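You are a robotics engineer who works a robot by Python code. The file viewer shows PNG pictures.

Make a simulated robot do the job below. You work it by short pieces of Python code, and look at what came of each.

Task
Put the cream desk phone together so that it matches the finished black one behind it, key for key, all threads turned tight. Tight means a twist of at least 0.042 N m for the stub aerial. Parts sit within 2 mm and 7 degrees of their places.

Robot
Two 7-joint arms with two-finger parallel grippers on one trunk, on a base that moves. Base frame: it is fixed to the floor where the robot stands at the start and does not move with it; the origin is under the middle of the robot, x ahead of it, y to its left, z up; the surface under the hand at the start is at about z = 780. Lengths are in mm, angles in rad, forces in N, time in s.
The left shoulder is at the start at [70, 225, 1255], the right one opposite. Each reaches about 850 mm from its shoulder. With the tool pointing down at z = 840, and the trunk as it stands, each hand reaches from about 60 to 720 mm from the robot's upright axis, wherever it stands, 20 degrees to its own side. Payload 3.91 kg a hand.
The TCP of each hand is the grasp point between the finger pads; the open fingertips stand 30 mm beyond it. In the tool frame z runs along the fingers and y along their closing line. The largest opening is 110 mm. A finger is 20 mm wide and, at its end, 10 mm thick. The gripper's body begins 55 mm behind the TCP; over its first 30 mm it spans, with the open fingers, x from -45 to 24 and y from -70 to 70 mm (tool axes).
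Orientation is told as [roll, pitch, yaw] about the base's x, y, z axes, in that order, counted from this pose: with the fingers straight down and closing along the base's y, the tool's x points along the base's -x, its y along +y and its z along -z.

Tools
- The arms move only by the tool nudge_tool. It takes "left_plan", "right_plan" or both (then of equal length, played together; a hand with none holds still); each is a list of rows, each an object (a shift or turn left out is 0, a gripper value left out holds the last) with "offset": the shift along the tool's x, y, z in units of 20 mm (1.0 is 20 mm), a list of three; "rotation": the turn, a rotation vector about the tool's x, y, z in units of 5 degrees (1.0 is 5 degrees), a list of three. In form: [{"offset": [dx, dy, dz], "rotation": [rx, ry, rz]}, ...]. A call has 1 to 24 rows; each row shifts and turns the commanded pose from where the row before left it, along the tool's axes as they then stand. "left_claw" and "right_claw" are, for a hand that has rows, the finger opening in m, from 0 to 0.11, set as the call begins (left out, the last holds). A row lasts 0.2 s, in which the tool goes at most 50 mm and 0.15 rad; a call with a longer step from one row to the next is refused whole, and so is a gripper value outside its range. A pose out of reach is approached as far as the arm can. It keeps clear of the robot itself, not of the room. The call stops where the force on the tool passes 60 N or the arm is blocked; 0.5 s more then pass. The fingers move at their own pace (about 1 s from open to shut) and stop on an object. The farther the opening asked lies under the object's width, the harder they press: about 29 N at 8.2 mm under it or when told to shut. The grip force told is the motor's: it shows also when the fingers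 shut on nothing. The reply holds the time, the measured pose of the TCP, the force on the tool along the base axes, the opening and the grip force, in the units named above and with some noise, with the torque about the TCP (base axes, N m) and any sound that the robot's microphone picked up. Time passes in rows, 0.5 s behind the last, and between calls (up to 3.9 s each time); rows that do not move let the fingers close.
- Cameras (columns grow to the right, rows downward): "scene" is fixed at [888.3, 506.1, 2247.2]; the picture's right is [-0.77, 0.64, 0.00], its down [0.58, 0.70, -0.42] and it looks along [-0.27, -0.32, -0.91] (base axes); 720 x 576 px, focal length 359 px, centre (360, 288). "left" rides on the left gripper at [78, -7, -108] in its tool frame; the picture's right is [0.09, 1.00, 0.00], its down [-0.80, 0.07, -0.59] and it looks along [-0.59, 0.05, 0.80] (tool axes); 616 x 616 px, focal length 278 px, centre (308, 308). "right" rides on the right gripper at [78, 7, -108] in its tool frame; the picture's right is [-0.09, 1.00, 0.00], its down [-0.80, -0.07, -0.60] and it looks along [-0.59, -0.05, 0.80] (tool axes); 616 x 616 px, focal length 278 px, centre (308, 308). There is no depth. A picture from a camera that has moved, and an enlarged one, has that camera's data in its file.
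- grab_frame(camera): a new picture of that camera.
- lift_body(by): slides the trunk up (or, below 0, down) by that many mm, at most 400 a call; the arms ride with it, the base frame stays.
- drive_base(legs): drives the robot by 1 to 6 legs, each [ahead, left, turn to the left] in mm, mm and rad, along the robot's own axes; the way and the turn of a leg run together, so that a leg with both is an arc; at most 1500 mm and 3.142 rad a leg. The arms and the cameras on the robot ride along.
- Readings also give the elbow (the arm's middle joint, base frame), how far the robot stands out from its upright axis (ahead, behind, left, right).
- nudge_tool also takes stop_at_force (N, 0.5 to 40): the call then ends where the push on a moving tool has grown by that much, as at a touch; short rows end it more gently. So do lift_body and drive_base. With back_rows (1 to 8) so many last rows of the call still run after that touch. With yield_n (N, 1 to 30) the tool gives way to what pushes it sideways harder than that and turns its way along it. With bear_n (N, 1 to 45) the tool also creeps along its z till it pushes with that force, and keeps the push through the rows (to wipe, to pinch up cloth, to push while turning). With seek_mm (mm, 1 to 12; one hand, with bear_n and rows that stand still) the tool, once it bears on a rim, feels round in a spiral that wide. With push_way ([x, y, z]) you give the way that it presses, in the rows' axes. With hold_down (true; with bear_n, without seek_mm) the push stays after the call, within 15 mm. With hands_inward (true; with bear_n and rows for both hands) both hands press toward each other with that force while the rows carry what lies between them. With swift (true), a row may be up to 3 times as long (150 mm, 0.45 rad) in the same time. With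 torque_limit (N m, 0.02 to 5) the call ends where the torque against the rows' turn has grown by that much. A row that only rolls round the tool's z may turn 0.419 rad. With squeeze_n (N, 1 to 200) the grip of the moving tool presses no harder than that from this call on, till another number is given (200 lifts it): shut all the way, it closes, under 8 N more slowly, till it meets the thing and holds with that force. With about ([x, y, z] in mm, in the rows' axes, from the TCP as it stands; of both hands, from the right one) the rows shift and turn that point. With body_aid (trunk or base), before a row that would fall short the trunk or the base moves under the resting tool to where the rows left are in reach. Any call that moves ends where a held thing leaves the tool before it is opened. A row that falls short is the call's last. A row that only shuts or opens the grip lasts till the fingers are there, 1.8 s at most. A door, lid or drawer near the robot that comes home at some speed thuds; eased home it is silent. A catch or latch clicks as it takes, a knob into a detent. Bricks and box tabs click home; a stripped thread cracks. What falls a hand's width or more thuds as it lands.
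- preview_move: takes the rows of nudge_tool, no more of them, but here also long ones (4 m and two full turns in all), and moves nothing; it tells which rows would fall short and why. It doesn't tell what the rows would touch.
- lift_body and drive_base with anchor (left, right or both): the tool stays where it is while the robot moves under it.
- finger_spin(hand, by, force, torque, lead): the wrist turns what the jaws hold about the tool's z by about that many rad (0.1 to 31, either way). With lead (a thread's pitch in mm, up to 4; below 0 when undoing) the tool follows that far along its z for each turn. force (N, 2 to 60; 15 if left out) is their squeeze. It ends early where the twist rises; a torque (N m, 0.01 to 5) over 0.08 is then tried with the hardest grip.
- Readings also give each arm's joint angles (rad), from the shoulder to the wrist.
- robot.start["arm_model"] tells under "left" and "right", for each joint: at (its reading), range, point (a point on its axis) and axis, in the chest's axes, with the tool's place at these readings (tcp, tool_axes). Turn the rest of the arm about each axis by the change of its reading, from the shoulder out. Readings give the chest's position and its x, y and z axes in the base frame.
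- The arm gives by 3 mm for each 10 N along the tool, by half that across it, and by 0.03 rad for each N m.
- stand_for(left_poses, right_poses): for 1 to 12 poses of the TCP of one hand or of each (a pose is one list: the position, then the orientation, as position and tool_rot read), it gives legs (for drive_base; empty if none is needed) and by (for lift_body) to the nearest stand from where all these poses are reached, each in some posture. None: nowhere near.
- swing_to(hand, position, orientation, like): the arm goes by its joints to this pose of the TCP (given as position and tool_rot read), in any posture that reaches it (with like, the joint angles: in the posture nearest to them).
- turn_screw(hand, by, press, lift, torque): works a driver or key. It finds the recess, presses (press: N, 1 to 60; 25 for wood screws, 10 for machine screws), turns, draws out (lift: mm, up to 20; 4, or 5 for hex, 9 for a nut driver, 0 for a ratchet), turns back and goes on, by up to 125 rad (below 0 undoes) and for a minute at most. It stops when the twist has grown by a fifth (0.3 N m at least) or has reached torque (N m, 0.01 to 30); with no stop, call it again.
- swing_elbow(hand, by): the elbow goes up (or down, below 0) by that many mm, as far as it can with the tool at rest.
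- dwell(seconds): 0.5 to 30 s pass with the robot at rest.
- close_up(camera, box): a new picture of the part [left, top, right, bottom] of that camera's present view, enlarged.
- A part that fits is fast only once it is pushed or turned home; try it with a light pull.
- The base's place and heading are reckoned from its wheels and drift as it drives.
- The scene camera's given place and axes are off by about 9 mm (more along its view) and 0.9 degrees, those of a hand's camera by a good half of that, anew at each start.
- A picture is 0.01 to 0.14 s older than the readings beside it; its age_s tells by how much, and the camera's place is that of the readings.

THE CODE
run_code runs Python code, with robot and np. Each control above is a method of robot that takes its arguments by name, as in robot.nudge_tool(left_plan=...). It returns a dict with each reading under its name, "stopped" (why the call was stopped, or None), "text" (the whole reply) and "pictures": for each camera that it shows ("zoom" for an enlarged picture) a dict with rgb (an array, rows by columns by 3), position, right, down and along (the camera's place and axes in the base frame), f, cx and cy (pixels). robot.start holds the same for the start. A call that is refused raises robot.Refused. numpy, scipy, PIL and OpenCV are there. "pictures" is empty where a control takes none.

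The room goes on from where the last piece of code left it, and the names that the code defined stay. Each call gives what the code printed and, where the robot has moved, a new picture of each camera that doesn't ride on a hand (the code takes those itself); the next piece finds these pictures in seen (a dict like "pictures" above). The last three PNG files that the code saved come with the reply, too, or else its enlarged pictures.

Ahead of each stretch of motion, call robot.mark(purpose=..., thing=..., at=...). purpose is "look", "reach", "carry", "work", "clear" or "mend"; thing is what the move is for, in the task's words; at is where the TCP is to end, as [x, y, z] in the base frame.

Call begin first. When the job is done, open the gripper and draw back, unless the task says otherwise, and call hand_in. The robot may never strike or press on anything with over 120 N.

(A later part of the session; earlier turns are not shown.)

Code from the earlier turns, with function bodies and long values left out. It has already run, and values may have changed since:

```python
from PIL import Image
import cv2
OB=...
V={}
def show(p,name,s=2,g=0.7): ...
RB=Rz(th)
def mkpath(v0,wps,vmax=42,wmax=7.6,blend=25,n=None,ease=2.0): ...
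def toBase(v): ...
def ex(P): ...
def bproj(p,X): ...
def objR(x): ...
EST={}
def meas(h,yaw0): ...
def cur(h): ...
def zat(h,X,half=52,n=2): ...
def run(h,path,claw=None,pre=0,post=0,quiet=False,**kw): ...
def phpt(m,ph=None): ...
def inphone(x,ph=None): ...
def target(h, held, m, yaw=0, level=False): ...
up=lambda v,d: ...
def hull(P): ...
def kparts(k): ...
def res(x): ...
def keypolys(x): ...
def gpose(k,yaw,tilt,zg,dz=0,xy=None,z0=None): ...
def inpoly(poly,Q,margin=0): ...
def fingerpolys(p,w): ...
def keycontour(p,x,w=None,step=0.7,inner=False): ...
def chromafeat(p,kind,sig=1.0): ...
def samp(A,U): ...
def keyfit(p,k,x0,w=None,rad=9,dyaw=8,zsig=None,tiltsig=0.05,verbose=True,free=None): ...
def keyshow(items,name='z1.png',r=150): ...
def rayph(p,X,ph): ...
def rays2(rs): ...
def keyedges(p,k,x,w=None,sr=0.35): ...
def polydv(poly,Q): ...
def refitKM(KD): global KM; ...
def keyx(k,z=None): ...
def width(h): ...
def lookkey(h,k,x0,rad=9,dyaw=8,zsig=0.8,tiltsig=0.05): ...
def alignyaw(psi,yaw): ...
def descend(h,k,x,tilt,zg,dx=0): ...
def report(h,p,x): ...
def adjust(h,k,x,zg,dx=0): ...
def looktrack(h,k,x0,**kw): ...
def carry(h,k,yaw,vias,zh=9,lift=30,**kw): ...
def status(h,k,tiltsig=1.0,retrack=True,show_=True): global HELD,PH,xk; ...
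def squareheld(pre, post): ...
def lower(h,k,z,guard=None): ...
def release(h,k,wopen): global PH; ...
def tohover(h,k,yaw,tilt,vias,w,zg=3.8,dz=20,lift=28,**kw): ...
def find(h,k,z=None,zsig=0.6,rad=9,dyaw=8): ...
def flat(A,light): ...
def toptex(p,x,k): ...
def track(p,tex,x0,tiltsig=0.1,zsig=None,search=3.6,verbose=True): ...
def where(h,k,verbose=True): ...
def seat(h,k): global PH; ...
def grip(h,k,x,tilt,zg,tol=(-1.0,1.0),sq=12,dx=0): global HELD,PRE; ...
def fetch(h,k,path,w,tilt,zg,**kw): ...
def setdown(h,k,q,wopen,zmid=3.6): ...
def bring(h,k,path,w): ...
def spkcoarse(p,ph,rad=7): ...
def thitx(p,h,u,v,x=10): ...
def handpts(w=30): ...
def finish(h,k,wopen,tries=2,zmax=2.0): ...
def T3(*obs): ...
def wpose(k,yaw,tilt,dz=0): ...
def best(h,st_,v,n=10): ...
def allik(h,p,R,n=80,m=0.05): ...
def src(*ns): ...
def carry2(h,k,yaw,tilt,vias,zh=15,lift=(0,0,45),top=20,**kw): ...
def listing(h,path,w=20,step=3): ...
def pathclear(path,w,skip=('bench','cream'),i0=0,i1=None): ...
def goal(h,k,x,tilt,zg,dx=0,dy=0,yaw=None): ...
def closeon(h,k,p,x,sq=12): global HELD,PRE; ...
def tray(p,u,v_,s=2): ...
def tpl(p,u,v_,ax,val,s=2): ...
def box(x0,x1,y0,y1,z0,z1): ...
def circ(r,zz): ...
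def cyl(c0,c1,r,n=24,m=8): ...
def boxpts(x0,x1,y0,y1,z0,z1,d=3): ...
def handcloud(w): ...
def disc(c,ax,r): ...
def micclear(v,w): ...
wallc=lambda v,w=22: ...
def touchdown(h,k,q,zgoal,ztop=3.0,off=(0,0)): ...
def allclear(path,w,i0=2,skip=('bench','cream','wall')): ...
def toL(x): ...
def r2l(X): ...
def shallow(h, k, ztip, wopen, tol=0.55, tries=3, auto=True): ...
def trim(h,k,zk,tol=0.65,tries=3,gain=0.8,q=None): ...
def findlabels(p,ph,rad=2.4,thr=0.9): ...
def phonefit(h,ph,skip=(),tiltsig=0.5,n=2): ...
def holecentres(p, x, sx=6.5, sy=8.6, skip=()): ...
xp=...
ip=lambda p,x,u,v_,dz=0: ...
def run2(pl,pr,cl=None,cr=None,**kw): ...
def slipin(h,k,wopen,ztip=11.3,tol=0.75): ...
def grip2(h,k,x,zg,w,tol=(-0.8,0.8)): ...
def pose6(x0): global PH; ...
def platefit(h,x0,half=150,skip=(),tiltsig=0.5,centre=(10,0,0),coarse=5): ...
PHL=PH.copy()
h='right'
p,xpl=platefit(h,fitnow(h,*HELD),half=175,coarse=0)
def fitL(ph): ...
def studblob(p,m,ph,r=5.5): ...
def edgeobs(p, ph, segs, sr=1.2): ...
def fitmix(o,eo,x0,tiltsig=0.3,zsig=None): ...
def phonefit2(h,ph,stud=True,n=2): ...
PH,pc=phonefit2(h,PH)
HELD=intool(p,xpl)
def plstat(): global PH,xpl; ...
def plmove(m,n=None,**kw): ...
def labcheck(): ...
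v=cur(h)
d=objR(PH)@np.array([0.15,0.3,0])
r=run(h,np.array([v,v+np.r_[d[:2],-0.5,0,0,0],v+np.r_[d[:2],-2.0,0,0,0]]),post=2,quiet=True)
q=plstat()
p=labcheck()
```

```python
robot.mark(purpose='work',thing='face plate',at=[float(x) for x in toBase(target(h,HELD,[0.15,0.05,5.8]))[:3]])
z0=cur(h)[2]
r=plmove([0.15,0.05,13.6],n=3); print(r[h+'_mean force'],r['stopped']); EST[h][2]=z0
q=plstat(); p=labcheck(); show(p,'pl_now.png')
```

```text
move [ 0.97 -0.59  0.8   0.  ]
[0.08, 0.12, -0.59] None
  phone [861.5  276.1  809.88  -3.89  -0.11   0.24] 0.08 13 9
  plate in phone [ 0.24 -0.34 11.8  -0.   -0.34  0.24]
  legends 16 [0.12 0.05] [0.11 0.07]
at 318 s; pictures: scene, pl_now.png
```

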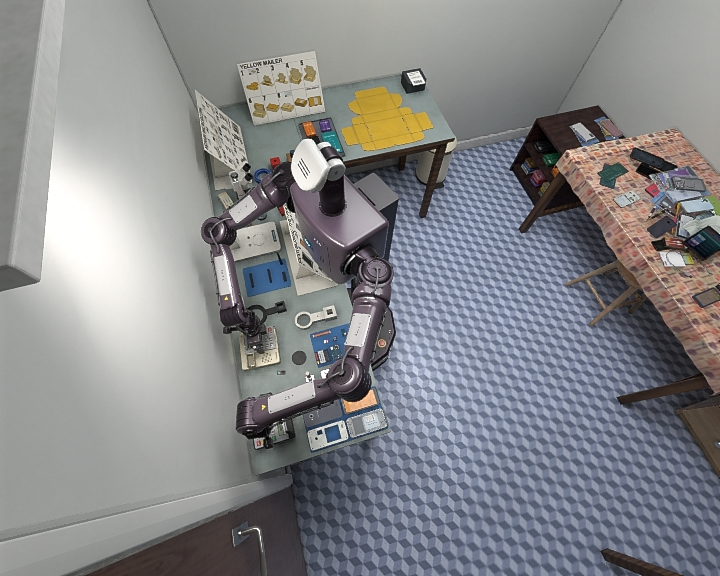

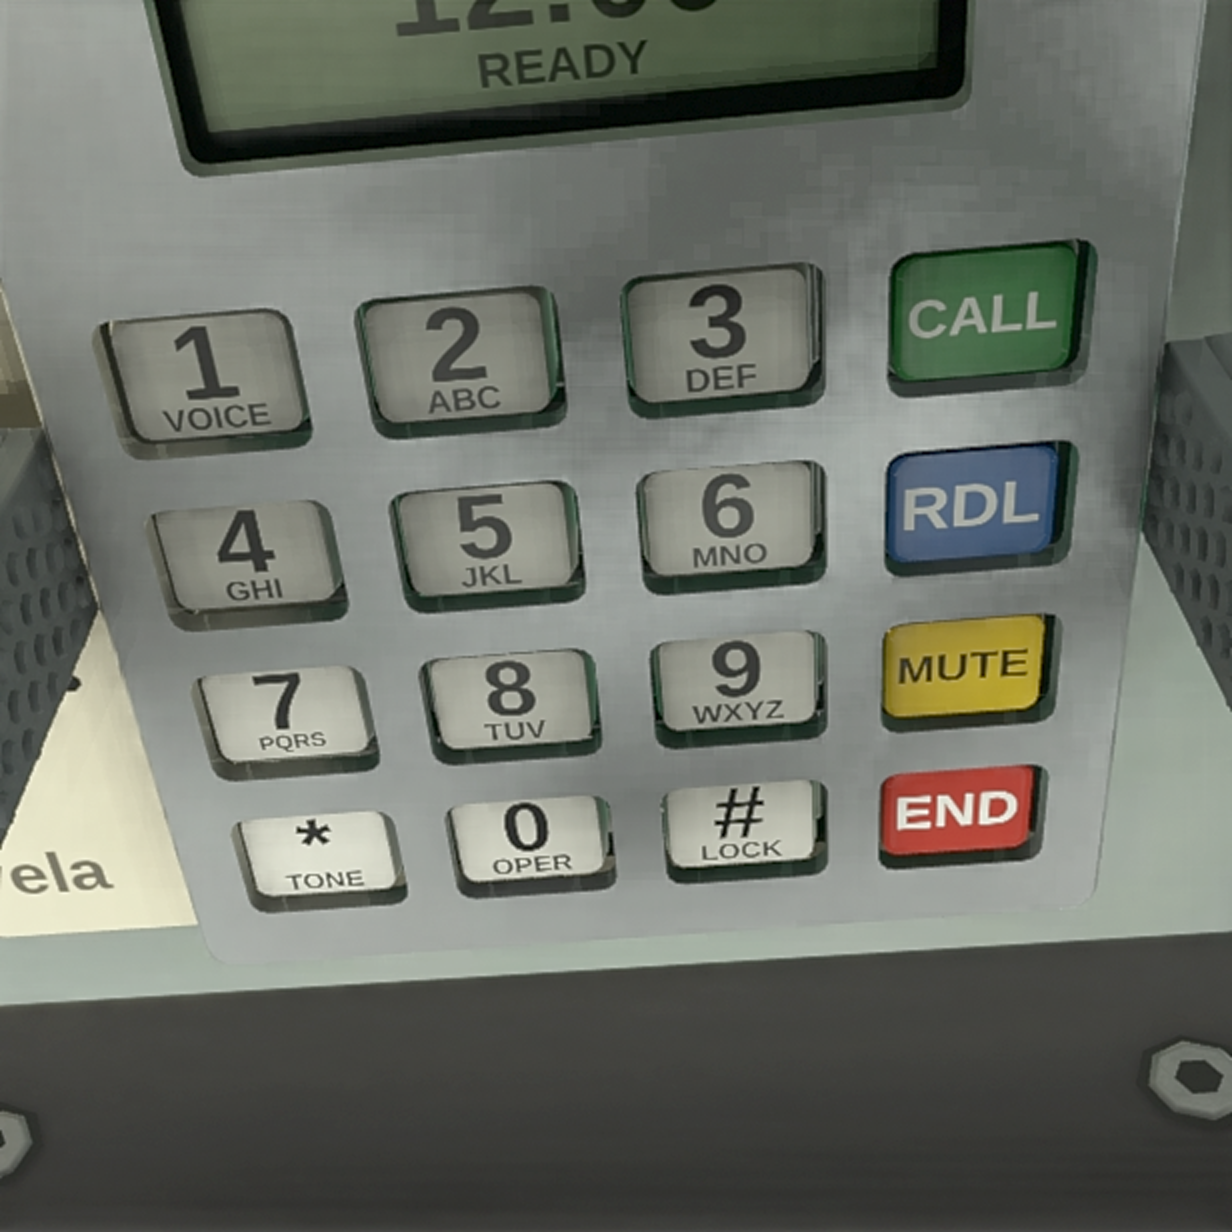

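```python
r=plmove([0.15,-0.1,5.5],n=6,stop_at_force=6); print(r.get(h+'_mean force'),r[h+'_force'],r['stopped']); print(r['text'][-400:])
q=plstat(); p=labcheck(); show(p,'pl_now.png')
```

```text
move [-0.06  0.27 -6.3   0.  ]
[0.05, 0.34, -0.61] [-0.2, 0.3, -0.6] None
 -1.799, 1.318, -1.182, -0.271, -0.056]
right_elbow: [808.4, -314.1, 1217.4]
right joints allow a turn about the tool's z of: [3.316, -3.316]
trunk travel left (down, up): [-820.0, 120.0]
robot x, y, heading: [470.6, -38.9, -0.028]
stands out: [624.0, 265.0, 493.0, 340.0]
chest position: [476.1, -36.2, 1324.8]
chest axes: [[0.9996, -0.026, -0.0048], [0.026, 0.9997, -0.0013], [0.0048, 0.0012, 1.0]]
  phone [860.77 276.19 809.62  -3.9   -0.12   0.23] 0.11 13 9
  plate in phone [ 0.92 -0.11  5.91  0.01 -0.34  0.25]
  legends 16 [0.4 0.2] [0.18 0.17]
at 320 s; pictures: scene, pl_now.png
```

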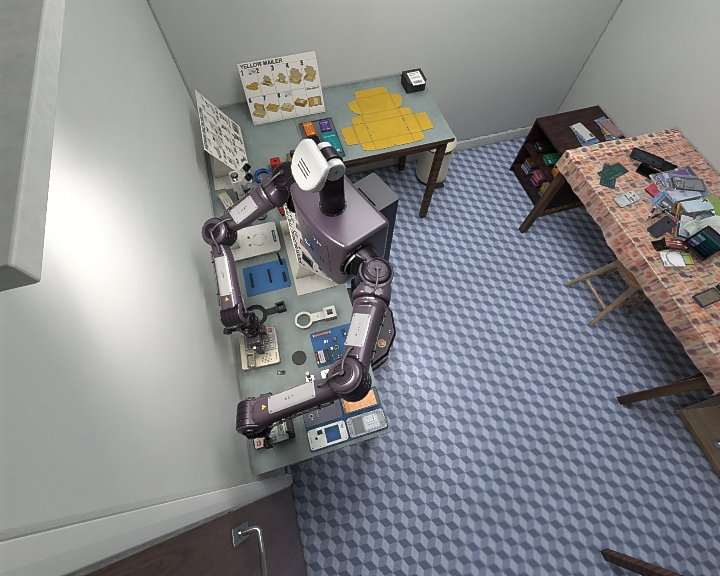

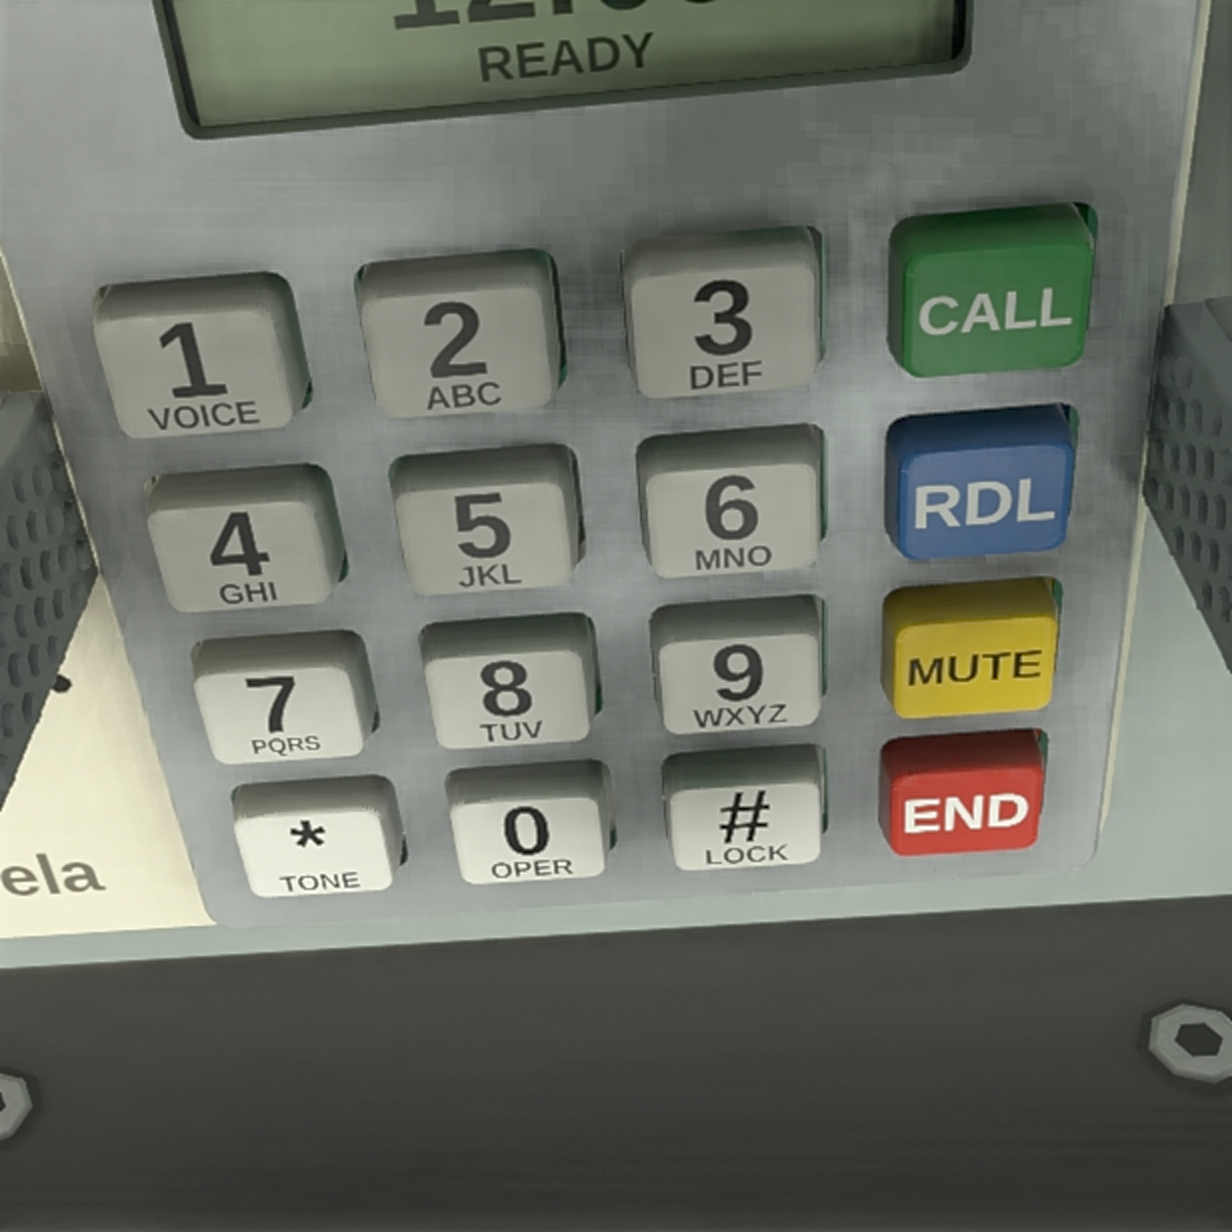

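```python
print(r['text'][:700])
p=zat('left',phpt([20,30,3],PHL),45,3); show(p,'l1.png')
p=zat(h,phpt([75,0,3]),130,3); show(p,'r1.png')
```

```text
t: 319.5
left_position: [999.0, 210.5, 1012.9]
left_tool_rot: [-0.002, -0.49, -2.125]
left_force: [1.0, 0.5, -0.4]
left_mean force: [0.02, 0.19, 0.2]
left_torque: [0.0, 0.02, 0.01]
left_width: 110.0
left_finger_force: 0.0
left_joint angles: [1.696, 0.75, -2.046, 1.239, -1.243, 0.698, -0.031]
left_elbow: [780.9, 371.1, 1345.3]
right_position: [915.9, -68.5, 843.1]
right_tool_rot: [-0.001, 0.001, 2.696]
right_force: [-0.2, 0.3, -0.6]
right_mean force: [0.05, 0.34, -0.61]
right_torque: [-0.01, 0.01, -0.01]
right_width: 99.4
right_finger_force: 29.1
right_joint angles: [1.21, 0.211, -1.799, 1.318, -1.182, -0.271, -0.056]
right_elbow: [808.4, -314.1, 1217.4]
right joints allow a turn about the to
at 320 s; pictures: l1.png, r1.png
```

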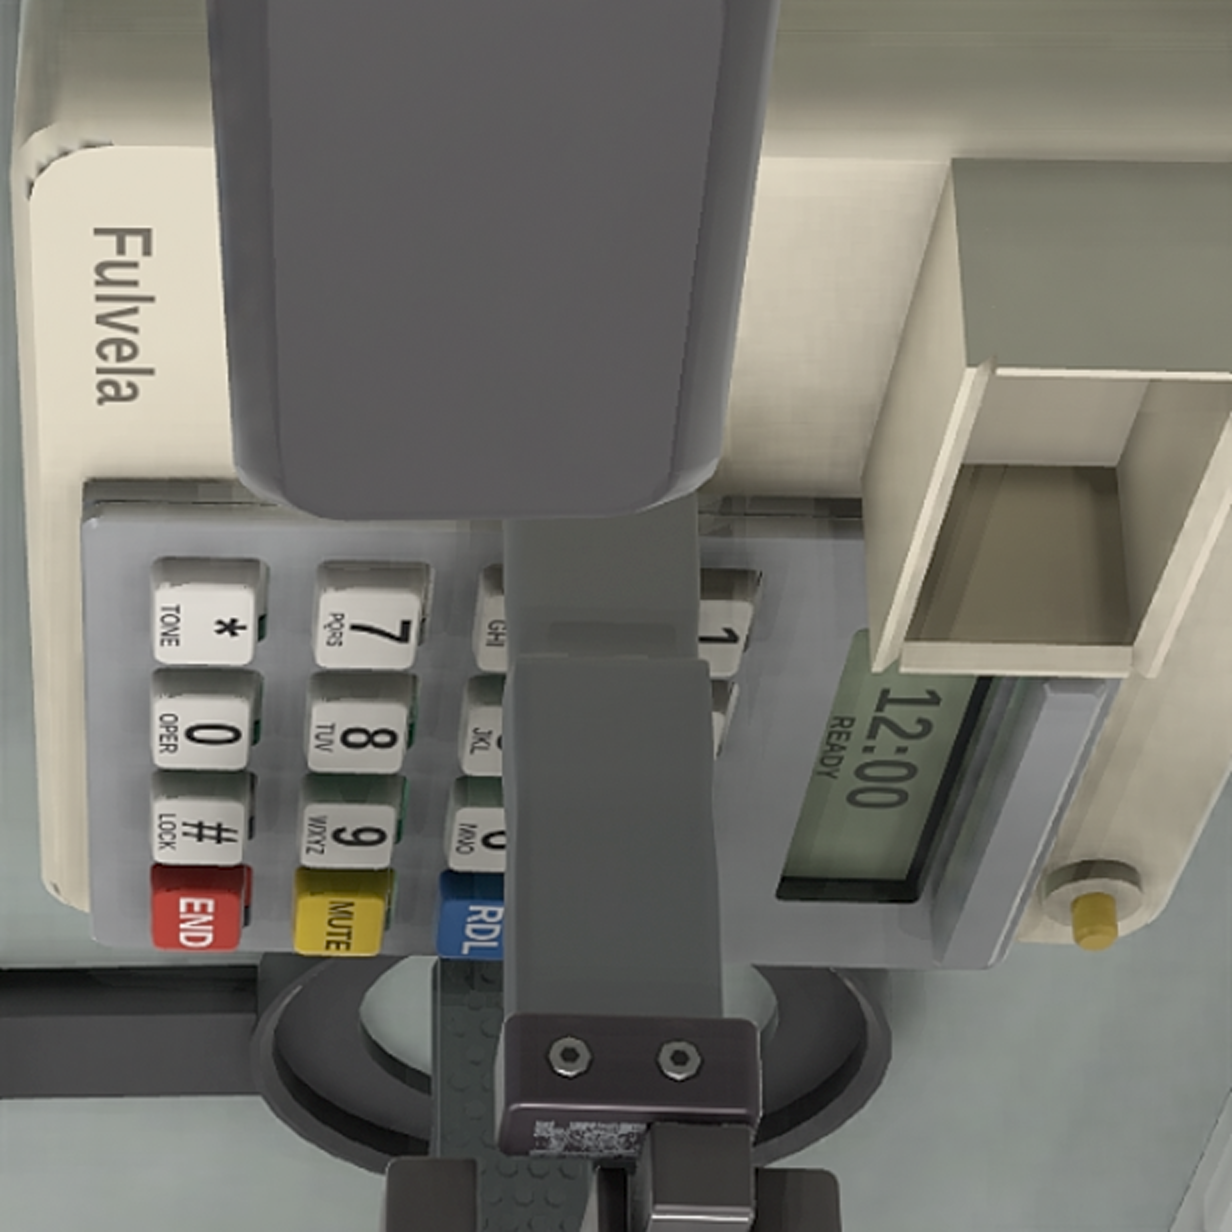

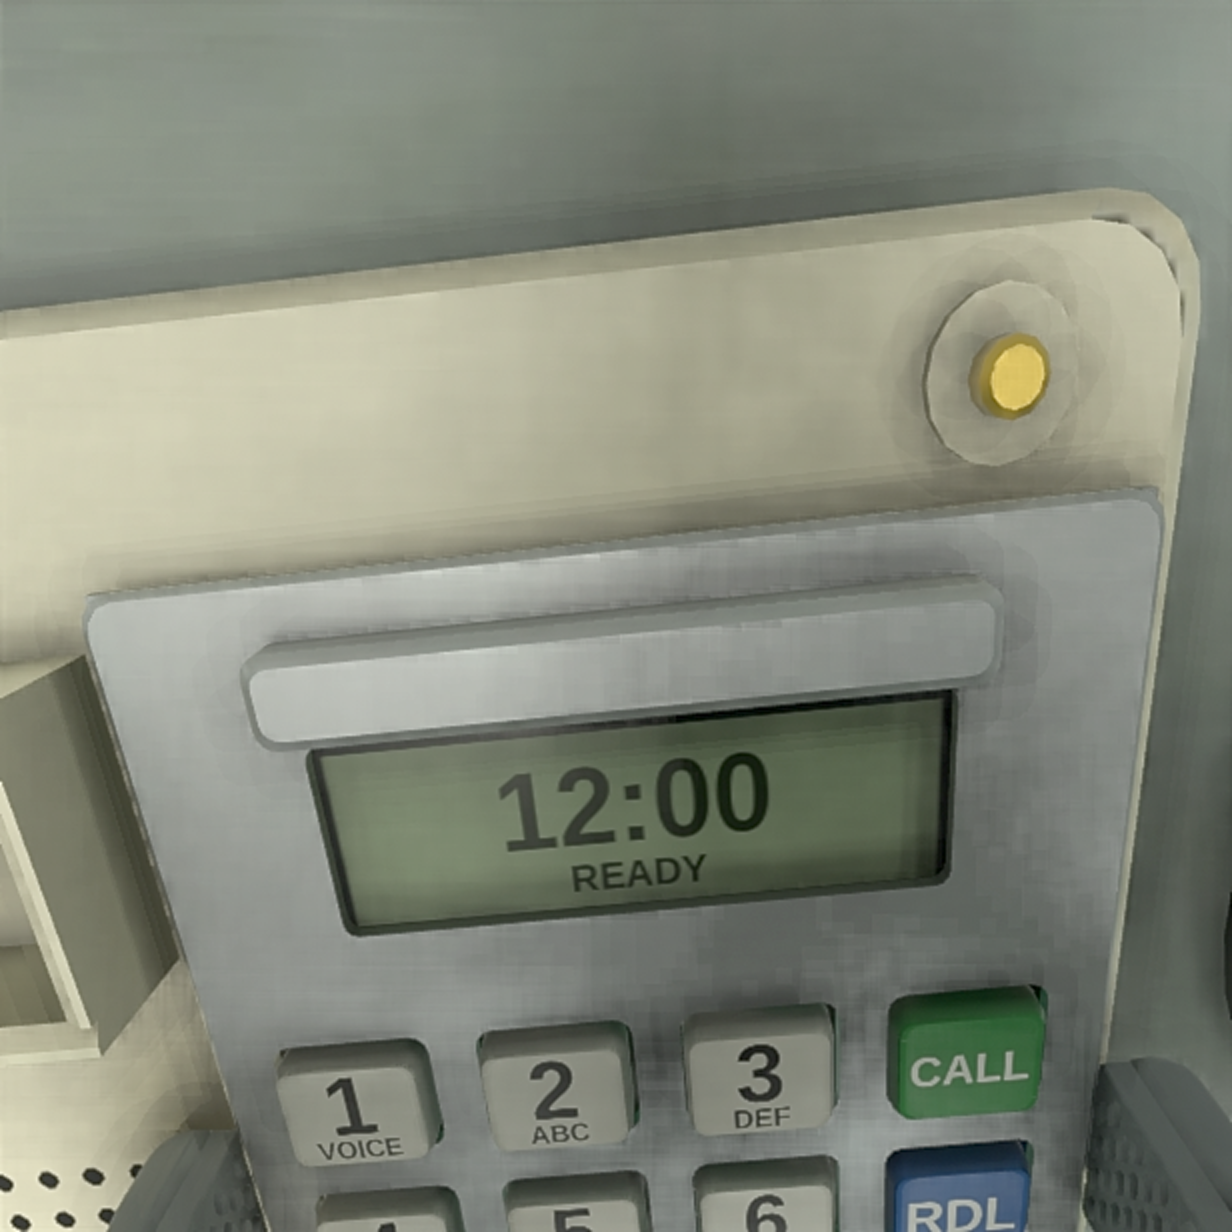

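```python
r=plmove([0.15,0.0,4.6],n=3); print(r.get(h+'_mean force'),r[h+'_force'],r['stopped'],[k for k in r if 'sound' in k or 'hear' in k])
q=plstat(); p=labcheck()
p=zat('left',phpt([0,50,3],PHL),40,3); show(p,'l1.png')
```

```text
move [-0.75  0.16 -1.31  0.  ]
[-0.21, -0.36, 4.19] [-0.2, -1.3, 4.2] None ['heard']
  phone [860.83 276.15 809.04  -3.89  -0.11   0.43] 0.09 13 9
  plate in phone [ 0.14 -0.05  5.45 -0.01 -0.37 -0.03]
  legends 16 [0.52 0.18] [0.17 0.18]
at 321 s; pictures: scene, l1.png
```

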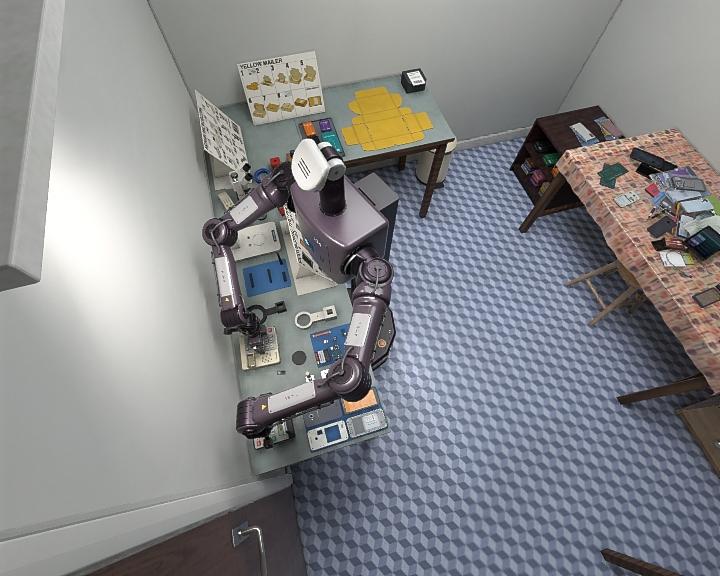

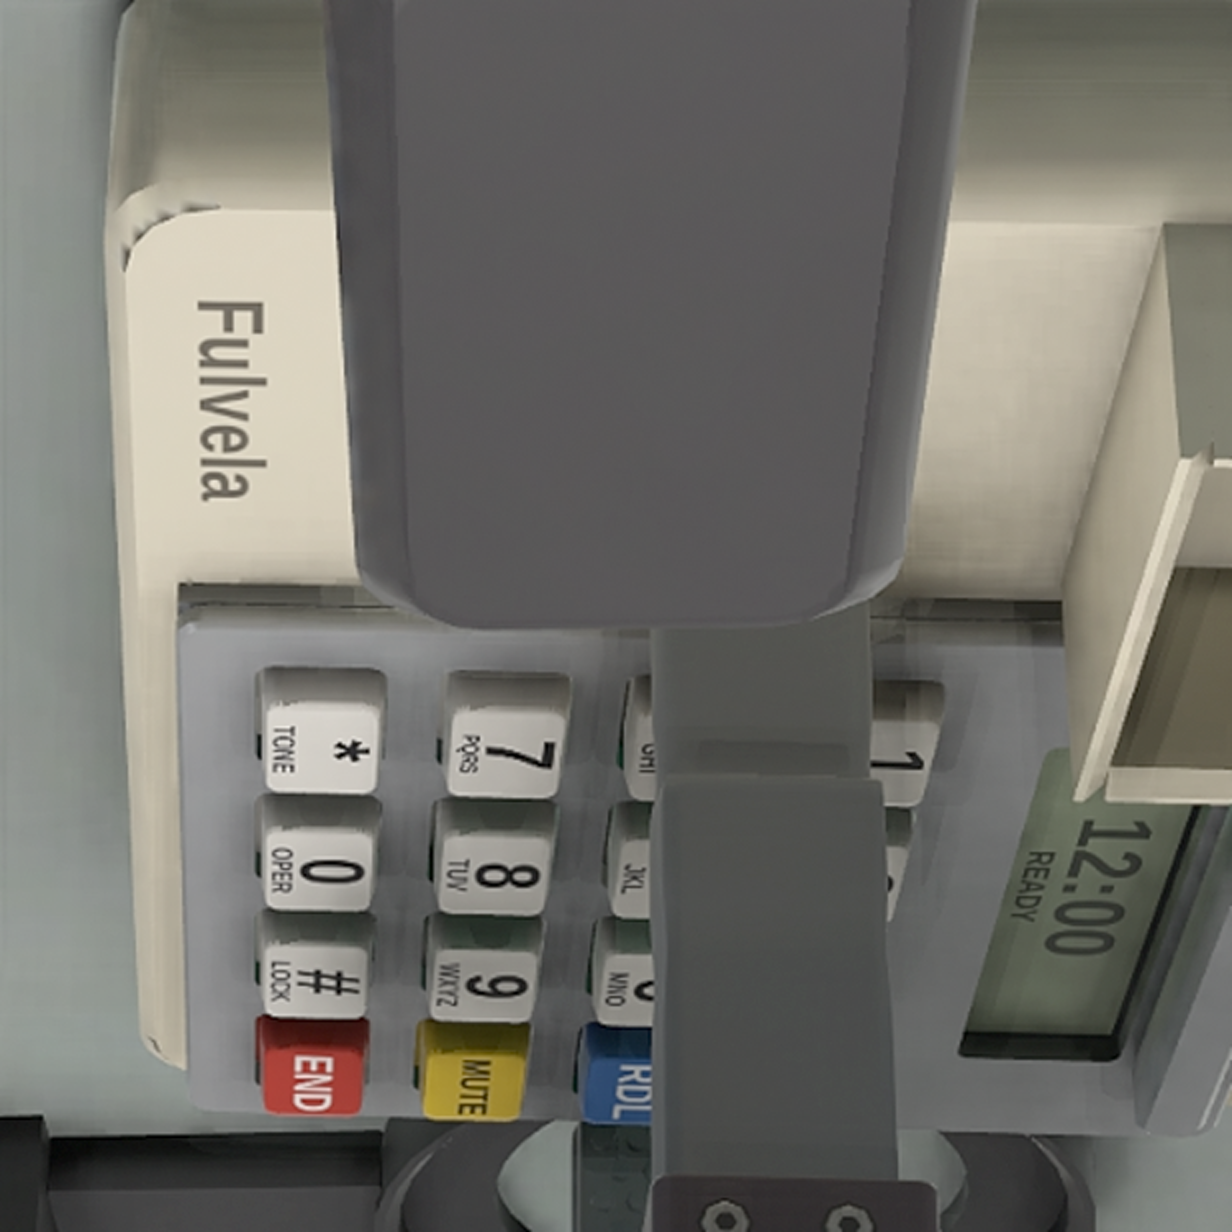

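```python
print(r['heard']); print(r[h+'_torque'])
```

```text
snap
[-0.21, 0.08, -0.02]
at 321 s; pictures: none, as the robot has not moved
```

```python
v=cur(h); r=run(h,mkpath(v,[up(v,2.3)],vmax=4,n=2),post=2,quiet=True); print(r.get(h+'_mean force'),r[h+'_torque'],r['stopped'],r.get('heard'))
q=plstat(); p,xp=platefit(h,xpl,half=175,coarse=0); print(inphone(xp).round(2))
p=zat('left',phpt([0,50,3],PHL),40,3); show(p,'l1.png')
```

```text
[2.37, 0.74, -3.64] [-0.16, 0.11, 0.03] None None
  phone [860.83 276.03 811.19  -3.88  -0.13   0.4 ] 0.14 13 8
  plate in phone [ 0.14 -0.06  5.49 -0.02 -0.38 -0.06]
Traceback (most recent call last):
  File "code183", line 2, in <module>
    q=plstat(); p,xp=platefit(h,xpl,half=175,coarse=0); print(inphone(xp).round(2))
                     ~~~~~~~~^^^^^^^^^^^^^^^^^^^^^^^^^
  File "code160", line 8, in platefit
    o,sz=holecentres(p,x,6.7,8.7,skip); good=(np.abs(sz-[13.4,17.4])<0.7).all(1) if it else np.ones(len(o),bool); o=[a for a,b in zip(o,good) if b]; x,e=pnp(o,np.r_[x[:4],x0[4:]],tiltsig=tiltsig)
                                                                                                                                                         ~~~^^^^^^^^^^^^^^^^^^^^^^^^^^^^^^^^^^^^^^^
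  File "code34", line 15, in pnp
    s=least_squares(res,x0); return s.x,float(np.sqrt(np.mean(s.fun[:2*len(obs)]**2))*sig)
  File "code34", line 13, in res
    R=objR(x); r=np.concatenate([(bproj(p,R@np.array(m,float)+x[:3])-uv)/sig for p,m,uv in obs])
                 ~~~~~~~~~~~~~~^^^^^^^^^^^^^^^^^^^^^^^^^^^^^^^^^^^^^^^^^^^^^^^^^^^^^^^^^^^^^^^^^
ValueError: need at least one array to concatenate
at 322 s; pictures: scene, 1725_zoom.png, 1726_zoom.png, 1727_zoom.png
```

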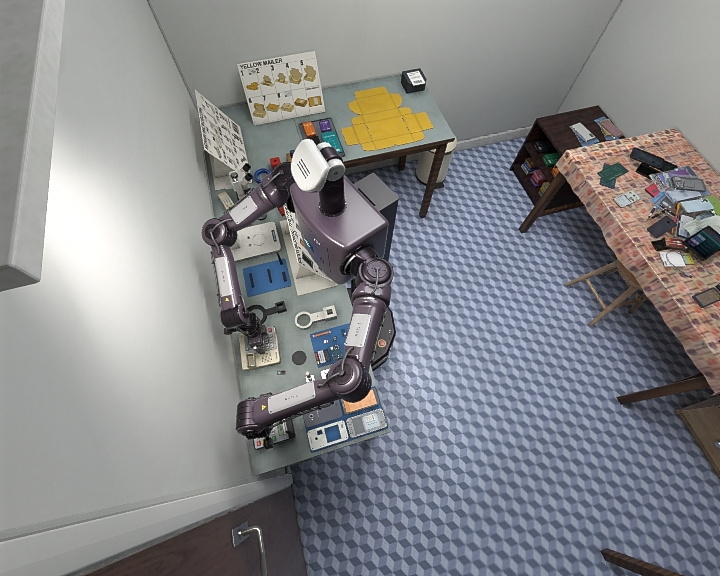

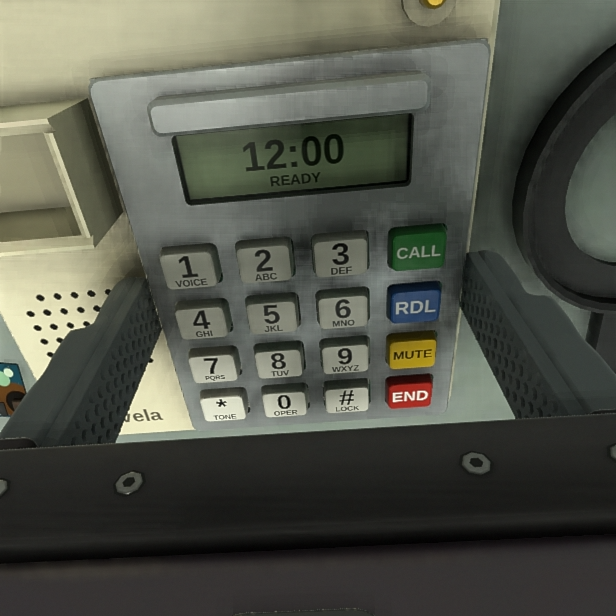

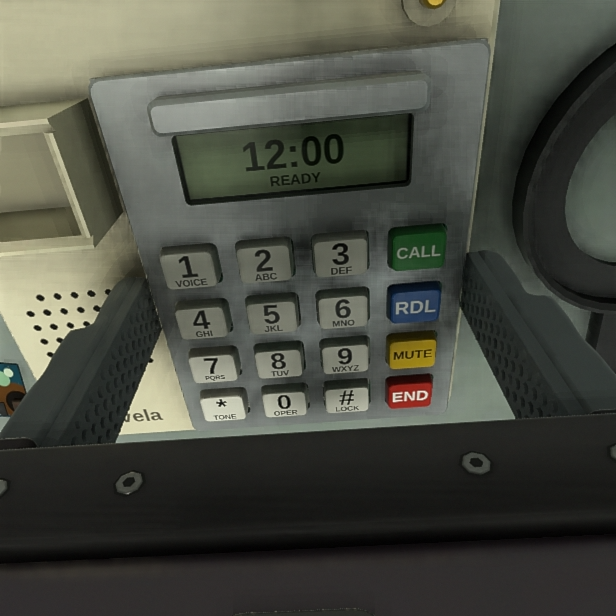

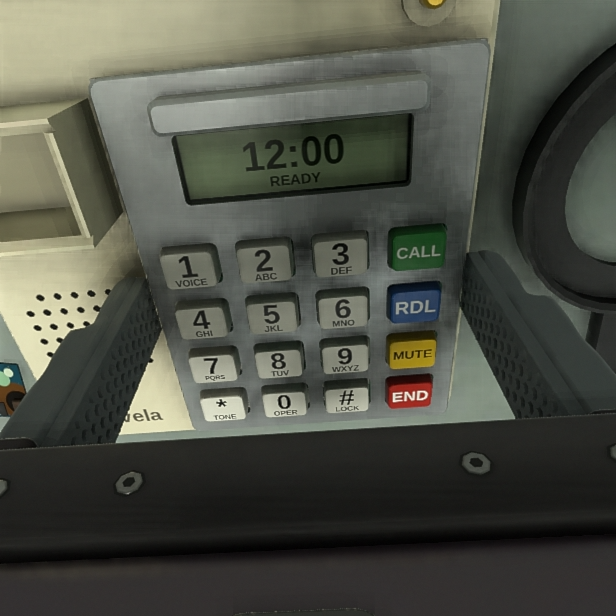

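```python
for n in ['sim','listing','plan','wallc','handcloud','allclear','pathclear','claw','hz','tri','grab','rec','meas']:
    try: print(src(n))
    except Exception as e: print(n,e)
print(OB); print([k for k in V])
show(V['Rp2z'],'a1.png',s=1.5); show(V['Rp3z'],'a2.png',s=1.5); show(V['Rp3'],'a3.png',s=1.5)
```

```text
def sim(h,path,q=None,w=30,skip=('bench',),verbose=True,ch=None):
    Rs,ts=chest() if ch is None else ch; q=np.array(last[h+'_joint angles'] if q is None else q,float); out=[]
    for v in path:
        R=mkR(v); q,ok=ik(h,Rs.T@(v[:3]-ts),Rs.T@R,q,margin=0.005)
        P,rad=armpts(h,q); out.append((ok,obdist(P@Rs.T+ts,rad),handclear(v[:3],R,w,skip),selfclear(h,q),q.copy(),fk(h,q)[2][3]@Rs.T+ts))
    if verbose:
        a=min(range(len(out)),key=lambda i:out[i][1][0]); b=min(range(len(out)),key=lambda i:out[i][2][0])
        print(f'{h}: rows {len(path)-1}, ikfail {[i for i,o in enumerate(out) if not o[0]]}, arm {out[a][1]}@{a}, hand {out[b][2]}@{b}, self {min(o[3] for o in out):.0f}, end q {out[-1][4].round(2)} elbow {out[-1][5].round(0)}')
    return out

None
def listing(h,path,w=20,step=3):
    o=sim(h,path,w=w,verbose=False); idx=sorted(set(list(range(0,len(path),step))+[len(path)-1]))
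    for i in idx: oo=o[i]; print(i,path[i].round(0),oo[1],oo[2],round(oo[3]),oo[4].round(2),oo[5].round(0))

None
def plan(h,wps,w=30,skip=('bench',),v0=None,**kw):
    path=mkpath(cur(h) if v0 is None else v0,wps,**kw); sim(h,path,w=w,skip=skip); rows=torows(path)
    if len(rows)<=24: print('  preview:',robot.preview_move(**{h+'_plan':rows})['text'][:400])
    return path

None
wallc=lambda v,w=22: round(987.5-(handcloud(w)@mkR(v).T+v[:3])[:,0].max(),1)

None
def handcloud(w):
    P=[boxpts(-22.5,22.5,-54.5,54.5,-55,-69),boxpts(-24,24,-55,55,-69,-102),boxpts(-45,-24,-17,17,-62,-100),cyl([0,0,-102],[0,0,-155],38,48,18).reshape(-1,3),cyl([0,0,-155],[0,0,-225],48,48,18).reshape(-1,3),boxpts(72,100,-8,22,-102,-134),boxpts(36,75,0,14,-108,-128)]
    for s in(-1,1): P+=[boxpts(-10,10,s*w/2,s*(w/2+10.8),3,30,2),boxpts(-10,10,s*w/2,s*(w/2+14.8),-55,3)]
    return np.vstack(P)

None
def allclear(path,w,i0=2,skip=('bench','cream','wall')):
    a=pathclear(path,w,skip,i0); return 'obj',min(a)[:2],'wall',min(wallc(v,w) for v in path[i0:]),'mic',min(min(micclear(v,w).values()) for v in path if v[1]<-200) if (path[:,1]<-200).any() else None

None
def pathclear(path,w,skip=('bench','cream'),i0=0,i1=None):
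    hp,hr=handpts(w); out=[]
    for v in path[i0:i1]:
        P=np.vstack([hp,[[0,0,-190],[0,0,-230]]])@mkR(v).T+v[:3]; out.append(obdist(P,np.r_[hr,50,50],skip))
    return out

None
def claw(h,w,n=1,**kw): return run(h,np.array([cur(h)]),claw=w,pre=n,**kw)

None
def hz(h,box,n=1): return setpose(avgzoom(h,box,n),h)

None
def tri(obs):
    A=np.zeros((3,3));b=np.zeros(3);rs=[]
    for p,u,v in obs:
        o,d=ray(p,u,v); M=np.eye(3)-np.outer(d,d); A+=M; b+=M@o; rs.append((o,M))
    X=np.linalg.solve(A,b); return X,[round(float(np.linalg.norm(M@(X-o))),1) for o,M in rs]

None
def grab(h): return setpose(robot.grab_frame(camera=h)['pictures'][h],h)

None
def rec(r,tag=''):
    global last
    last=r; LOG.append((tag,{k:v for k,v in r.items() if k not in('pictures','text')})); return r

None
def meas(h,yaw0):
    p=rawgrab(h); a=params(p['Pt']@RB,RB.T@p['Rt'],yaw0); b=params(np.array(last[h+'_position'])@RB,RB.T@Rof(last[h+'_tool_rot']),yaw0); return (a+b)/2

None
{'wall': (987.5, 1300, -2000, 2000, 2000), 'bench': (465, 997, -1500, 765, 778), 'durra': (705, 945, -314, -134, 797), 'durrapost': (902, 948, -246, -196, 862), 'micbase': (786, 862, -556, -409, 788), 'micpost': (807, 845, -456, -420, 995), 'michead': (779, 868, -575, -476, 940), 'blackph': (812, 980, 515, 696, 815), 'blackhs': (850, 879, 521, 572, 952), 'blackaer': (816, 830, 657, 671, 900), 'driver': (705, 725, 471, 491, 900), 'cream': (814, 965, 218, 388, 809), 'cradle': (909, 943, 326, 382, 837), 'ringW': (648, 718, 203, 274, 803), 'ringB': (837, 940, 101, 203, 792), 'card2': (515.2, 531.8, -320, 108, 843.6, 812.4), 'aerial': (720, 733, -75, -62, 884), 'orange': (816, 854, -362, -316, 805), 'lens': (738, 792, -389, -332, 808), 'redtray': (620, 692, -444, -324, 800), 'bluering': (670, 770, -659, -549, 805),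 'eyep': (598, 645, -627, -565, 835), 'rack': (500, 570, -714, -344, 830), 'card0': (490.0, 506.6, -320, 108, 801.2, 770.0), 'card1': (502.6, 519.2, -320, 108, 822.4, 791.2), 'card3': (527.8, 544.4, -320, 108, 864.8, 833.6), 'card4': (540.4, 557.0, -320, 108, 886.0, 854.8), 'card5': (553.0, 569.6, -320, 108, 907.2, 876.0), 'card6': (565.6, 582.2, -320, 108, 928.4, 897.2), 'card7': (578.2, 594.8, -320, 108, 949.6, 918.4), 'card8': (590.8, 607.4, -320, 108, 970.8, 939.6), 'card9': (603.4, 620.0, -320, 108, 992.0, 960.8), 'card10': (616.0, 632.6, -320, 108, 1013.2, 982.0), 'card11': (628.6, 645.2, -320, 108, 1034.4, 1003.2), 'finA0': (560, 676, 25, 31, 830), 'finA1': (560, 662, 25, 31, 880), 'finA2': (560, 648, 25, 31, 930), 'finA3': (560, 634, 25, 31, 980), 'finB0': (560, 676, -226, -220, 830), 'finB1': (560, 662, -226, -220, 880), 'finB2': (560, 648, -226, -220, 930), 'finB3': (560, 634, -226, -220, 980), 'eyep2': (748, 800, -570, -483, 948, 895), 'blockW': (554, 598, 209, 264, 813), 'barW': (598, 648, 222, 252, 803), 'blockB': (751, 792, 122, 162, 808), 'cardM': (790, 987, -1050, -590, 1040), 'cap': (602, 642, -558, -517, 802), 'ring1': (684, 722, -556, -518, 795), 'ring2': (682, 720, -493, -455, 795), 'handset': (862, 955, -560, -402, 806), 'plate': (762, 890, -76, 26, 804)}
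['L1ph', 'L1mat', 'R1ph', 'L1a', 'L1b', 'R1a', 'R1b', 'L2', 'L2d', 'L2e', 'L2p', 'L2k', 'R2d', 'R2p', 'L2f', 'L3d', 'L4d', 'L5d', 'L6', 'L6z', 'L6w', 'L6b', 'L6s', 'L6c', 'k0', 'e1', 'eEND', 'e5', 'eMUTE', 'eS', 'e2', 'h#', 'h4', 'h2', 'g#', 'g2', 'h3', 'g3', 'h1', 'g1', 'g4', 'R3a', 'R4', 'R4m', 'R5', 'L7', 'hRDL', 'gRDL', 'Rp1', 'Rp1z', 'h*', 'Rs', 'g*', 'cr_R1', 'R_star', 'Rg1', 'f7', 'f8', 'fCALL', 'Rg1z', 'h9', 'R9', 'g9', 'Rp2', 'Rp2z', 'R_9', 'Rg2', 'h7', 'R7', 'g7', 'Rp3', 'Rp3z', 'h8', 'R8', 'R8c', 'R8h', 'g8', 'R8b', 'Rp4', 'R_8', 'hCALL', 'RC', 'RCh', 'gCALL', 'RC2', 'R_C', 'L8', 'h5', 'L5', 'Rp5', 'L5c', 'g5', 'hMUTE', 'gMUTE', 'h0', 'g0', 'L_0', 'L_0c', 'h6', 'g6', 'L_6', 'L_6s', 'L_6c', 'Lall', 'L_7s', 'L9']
at 322 s; pictures: a1.png, a2.png, a3.png
```

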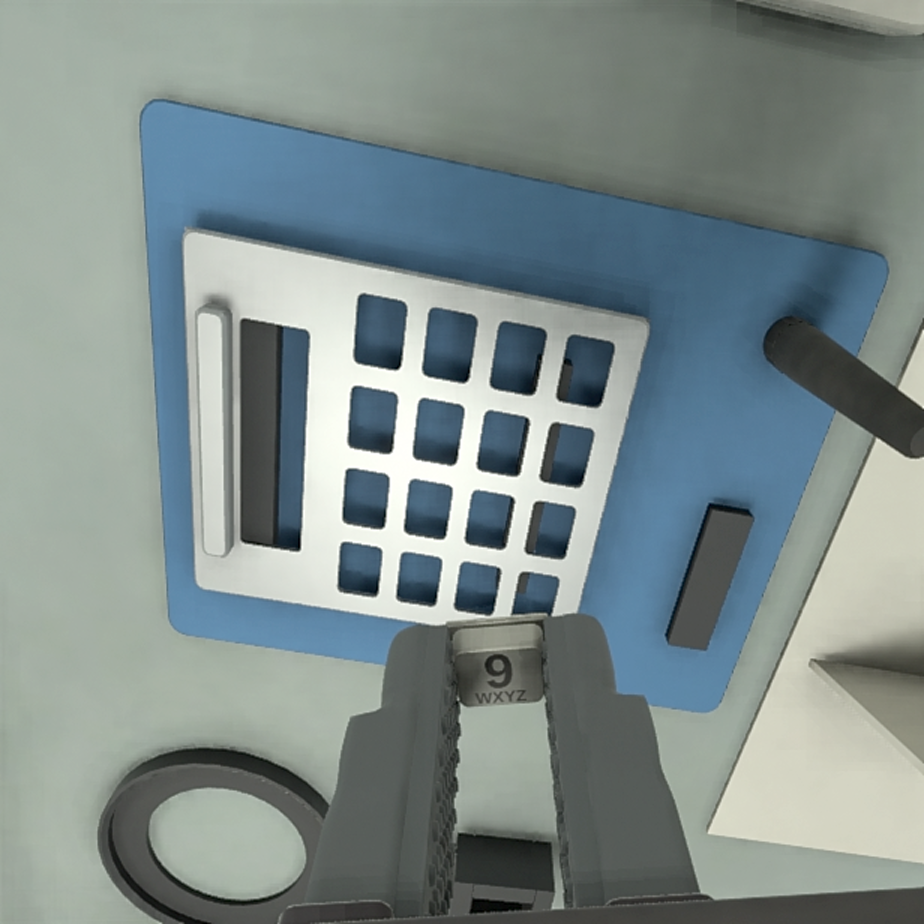

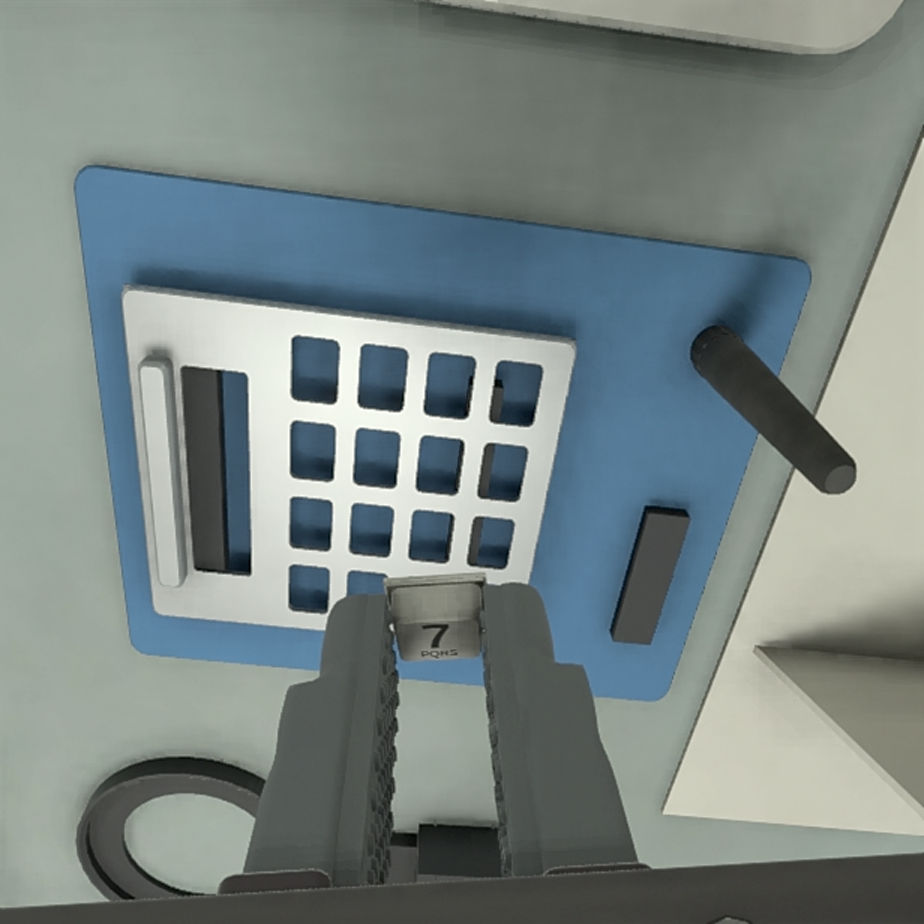

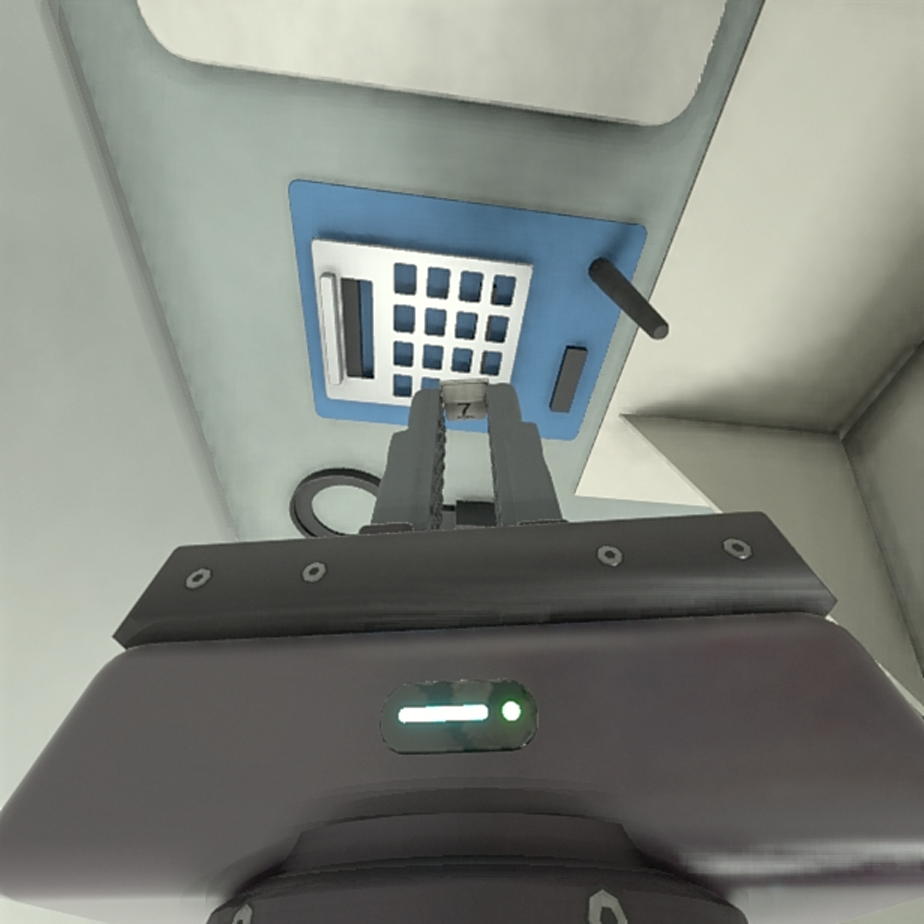

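```python
def crop(p,X,half,s,name=None,g=0.45):
    u,v=bproj(p,X); u,v=int(u),int(v); H,W=p['rgb'].shape[:2]; x0=max(0,min(W-2*half,u-half)); y0=max(0,min(H-2*half,v-half))
    im=(255*(p['rgb'][y0:y0+2*half,x0:x0+2*half]/255.)**g).astype(np.uint8); im=cv2.resize(im,None,fx=s,fy=s,interpolation=cv2.INTER_CUBIC)
    if name: Image.fromarray(im).save(name)
    return im,x0,y0
ims=[]
for k in ['Rp1','Rp1z','Rp2z','Rp3z','Rp4','Rp5','R1b','L1mat']:
    p=V[k]; uv=bproj(p,np.array([726,-68,830.])); print(k,np.round(uv),p['f'],np.round(p['position']@RB) if 'position' in p else None, p['rgb'].shape)
for k in ['Rp2z','Rp3z','Rp4','Rp5']:
    im,x0,y0=crop(V[k],np.array([726,-68,835.]),80,4); ims.append(im); print(k,x0,y0)
Image.fromarray(np.vstack([np.hstack(ims[:2]),np.hstack(ims[2:])])).save('a1.png')
p=zat('left',np.array([726,-68,835.]),40,4); show(p,'a2.png',g=0.5); V['L_aer']=p
```

```text
Rp1 [ 671. -214.] 277.7 [830. -50. 981.] (616, 616, 3)
Rp1z [1028. -438.] 570.2 [830. -50. 981.] (616, 616, 3)
Rp2z [547. 269.] 570.2 [ 813. -107. 1051.] (616, 616, 3)
Rp3z [488. 283.] 570.2 [ 809. -131. 1047.] (616, 616, 3)
Rp4 [492. 221.] 277.7 [ 892.  -11. 1021.] (616, 616, 3)
Rp5 [370. 349.] 277.7 [ 903.  -32. 1001.] (616, 616, 3)
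R1b [158. 205.] 541.3 [ 582. -147. 1288.] (616, 616, 3)
L1mat [126. 148.] 1069.0 [ 755.  157. 1300.] (616, 616, 3)
Rp2z 456 192
Rp3z 412 207
Rp4 415 143
Rp5 290 273
at 322 s; pictures: a1.png, a2.png
```

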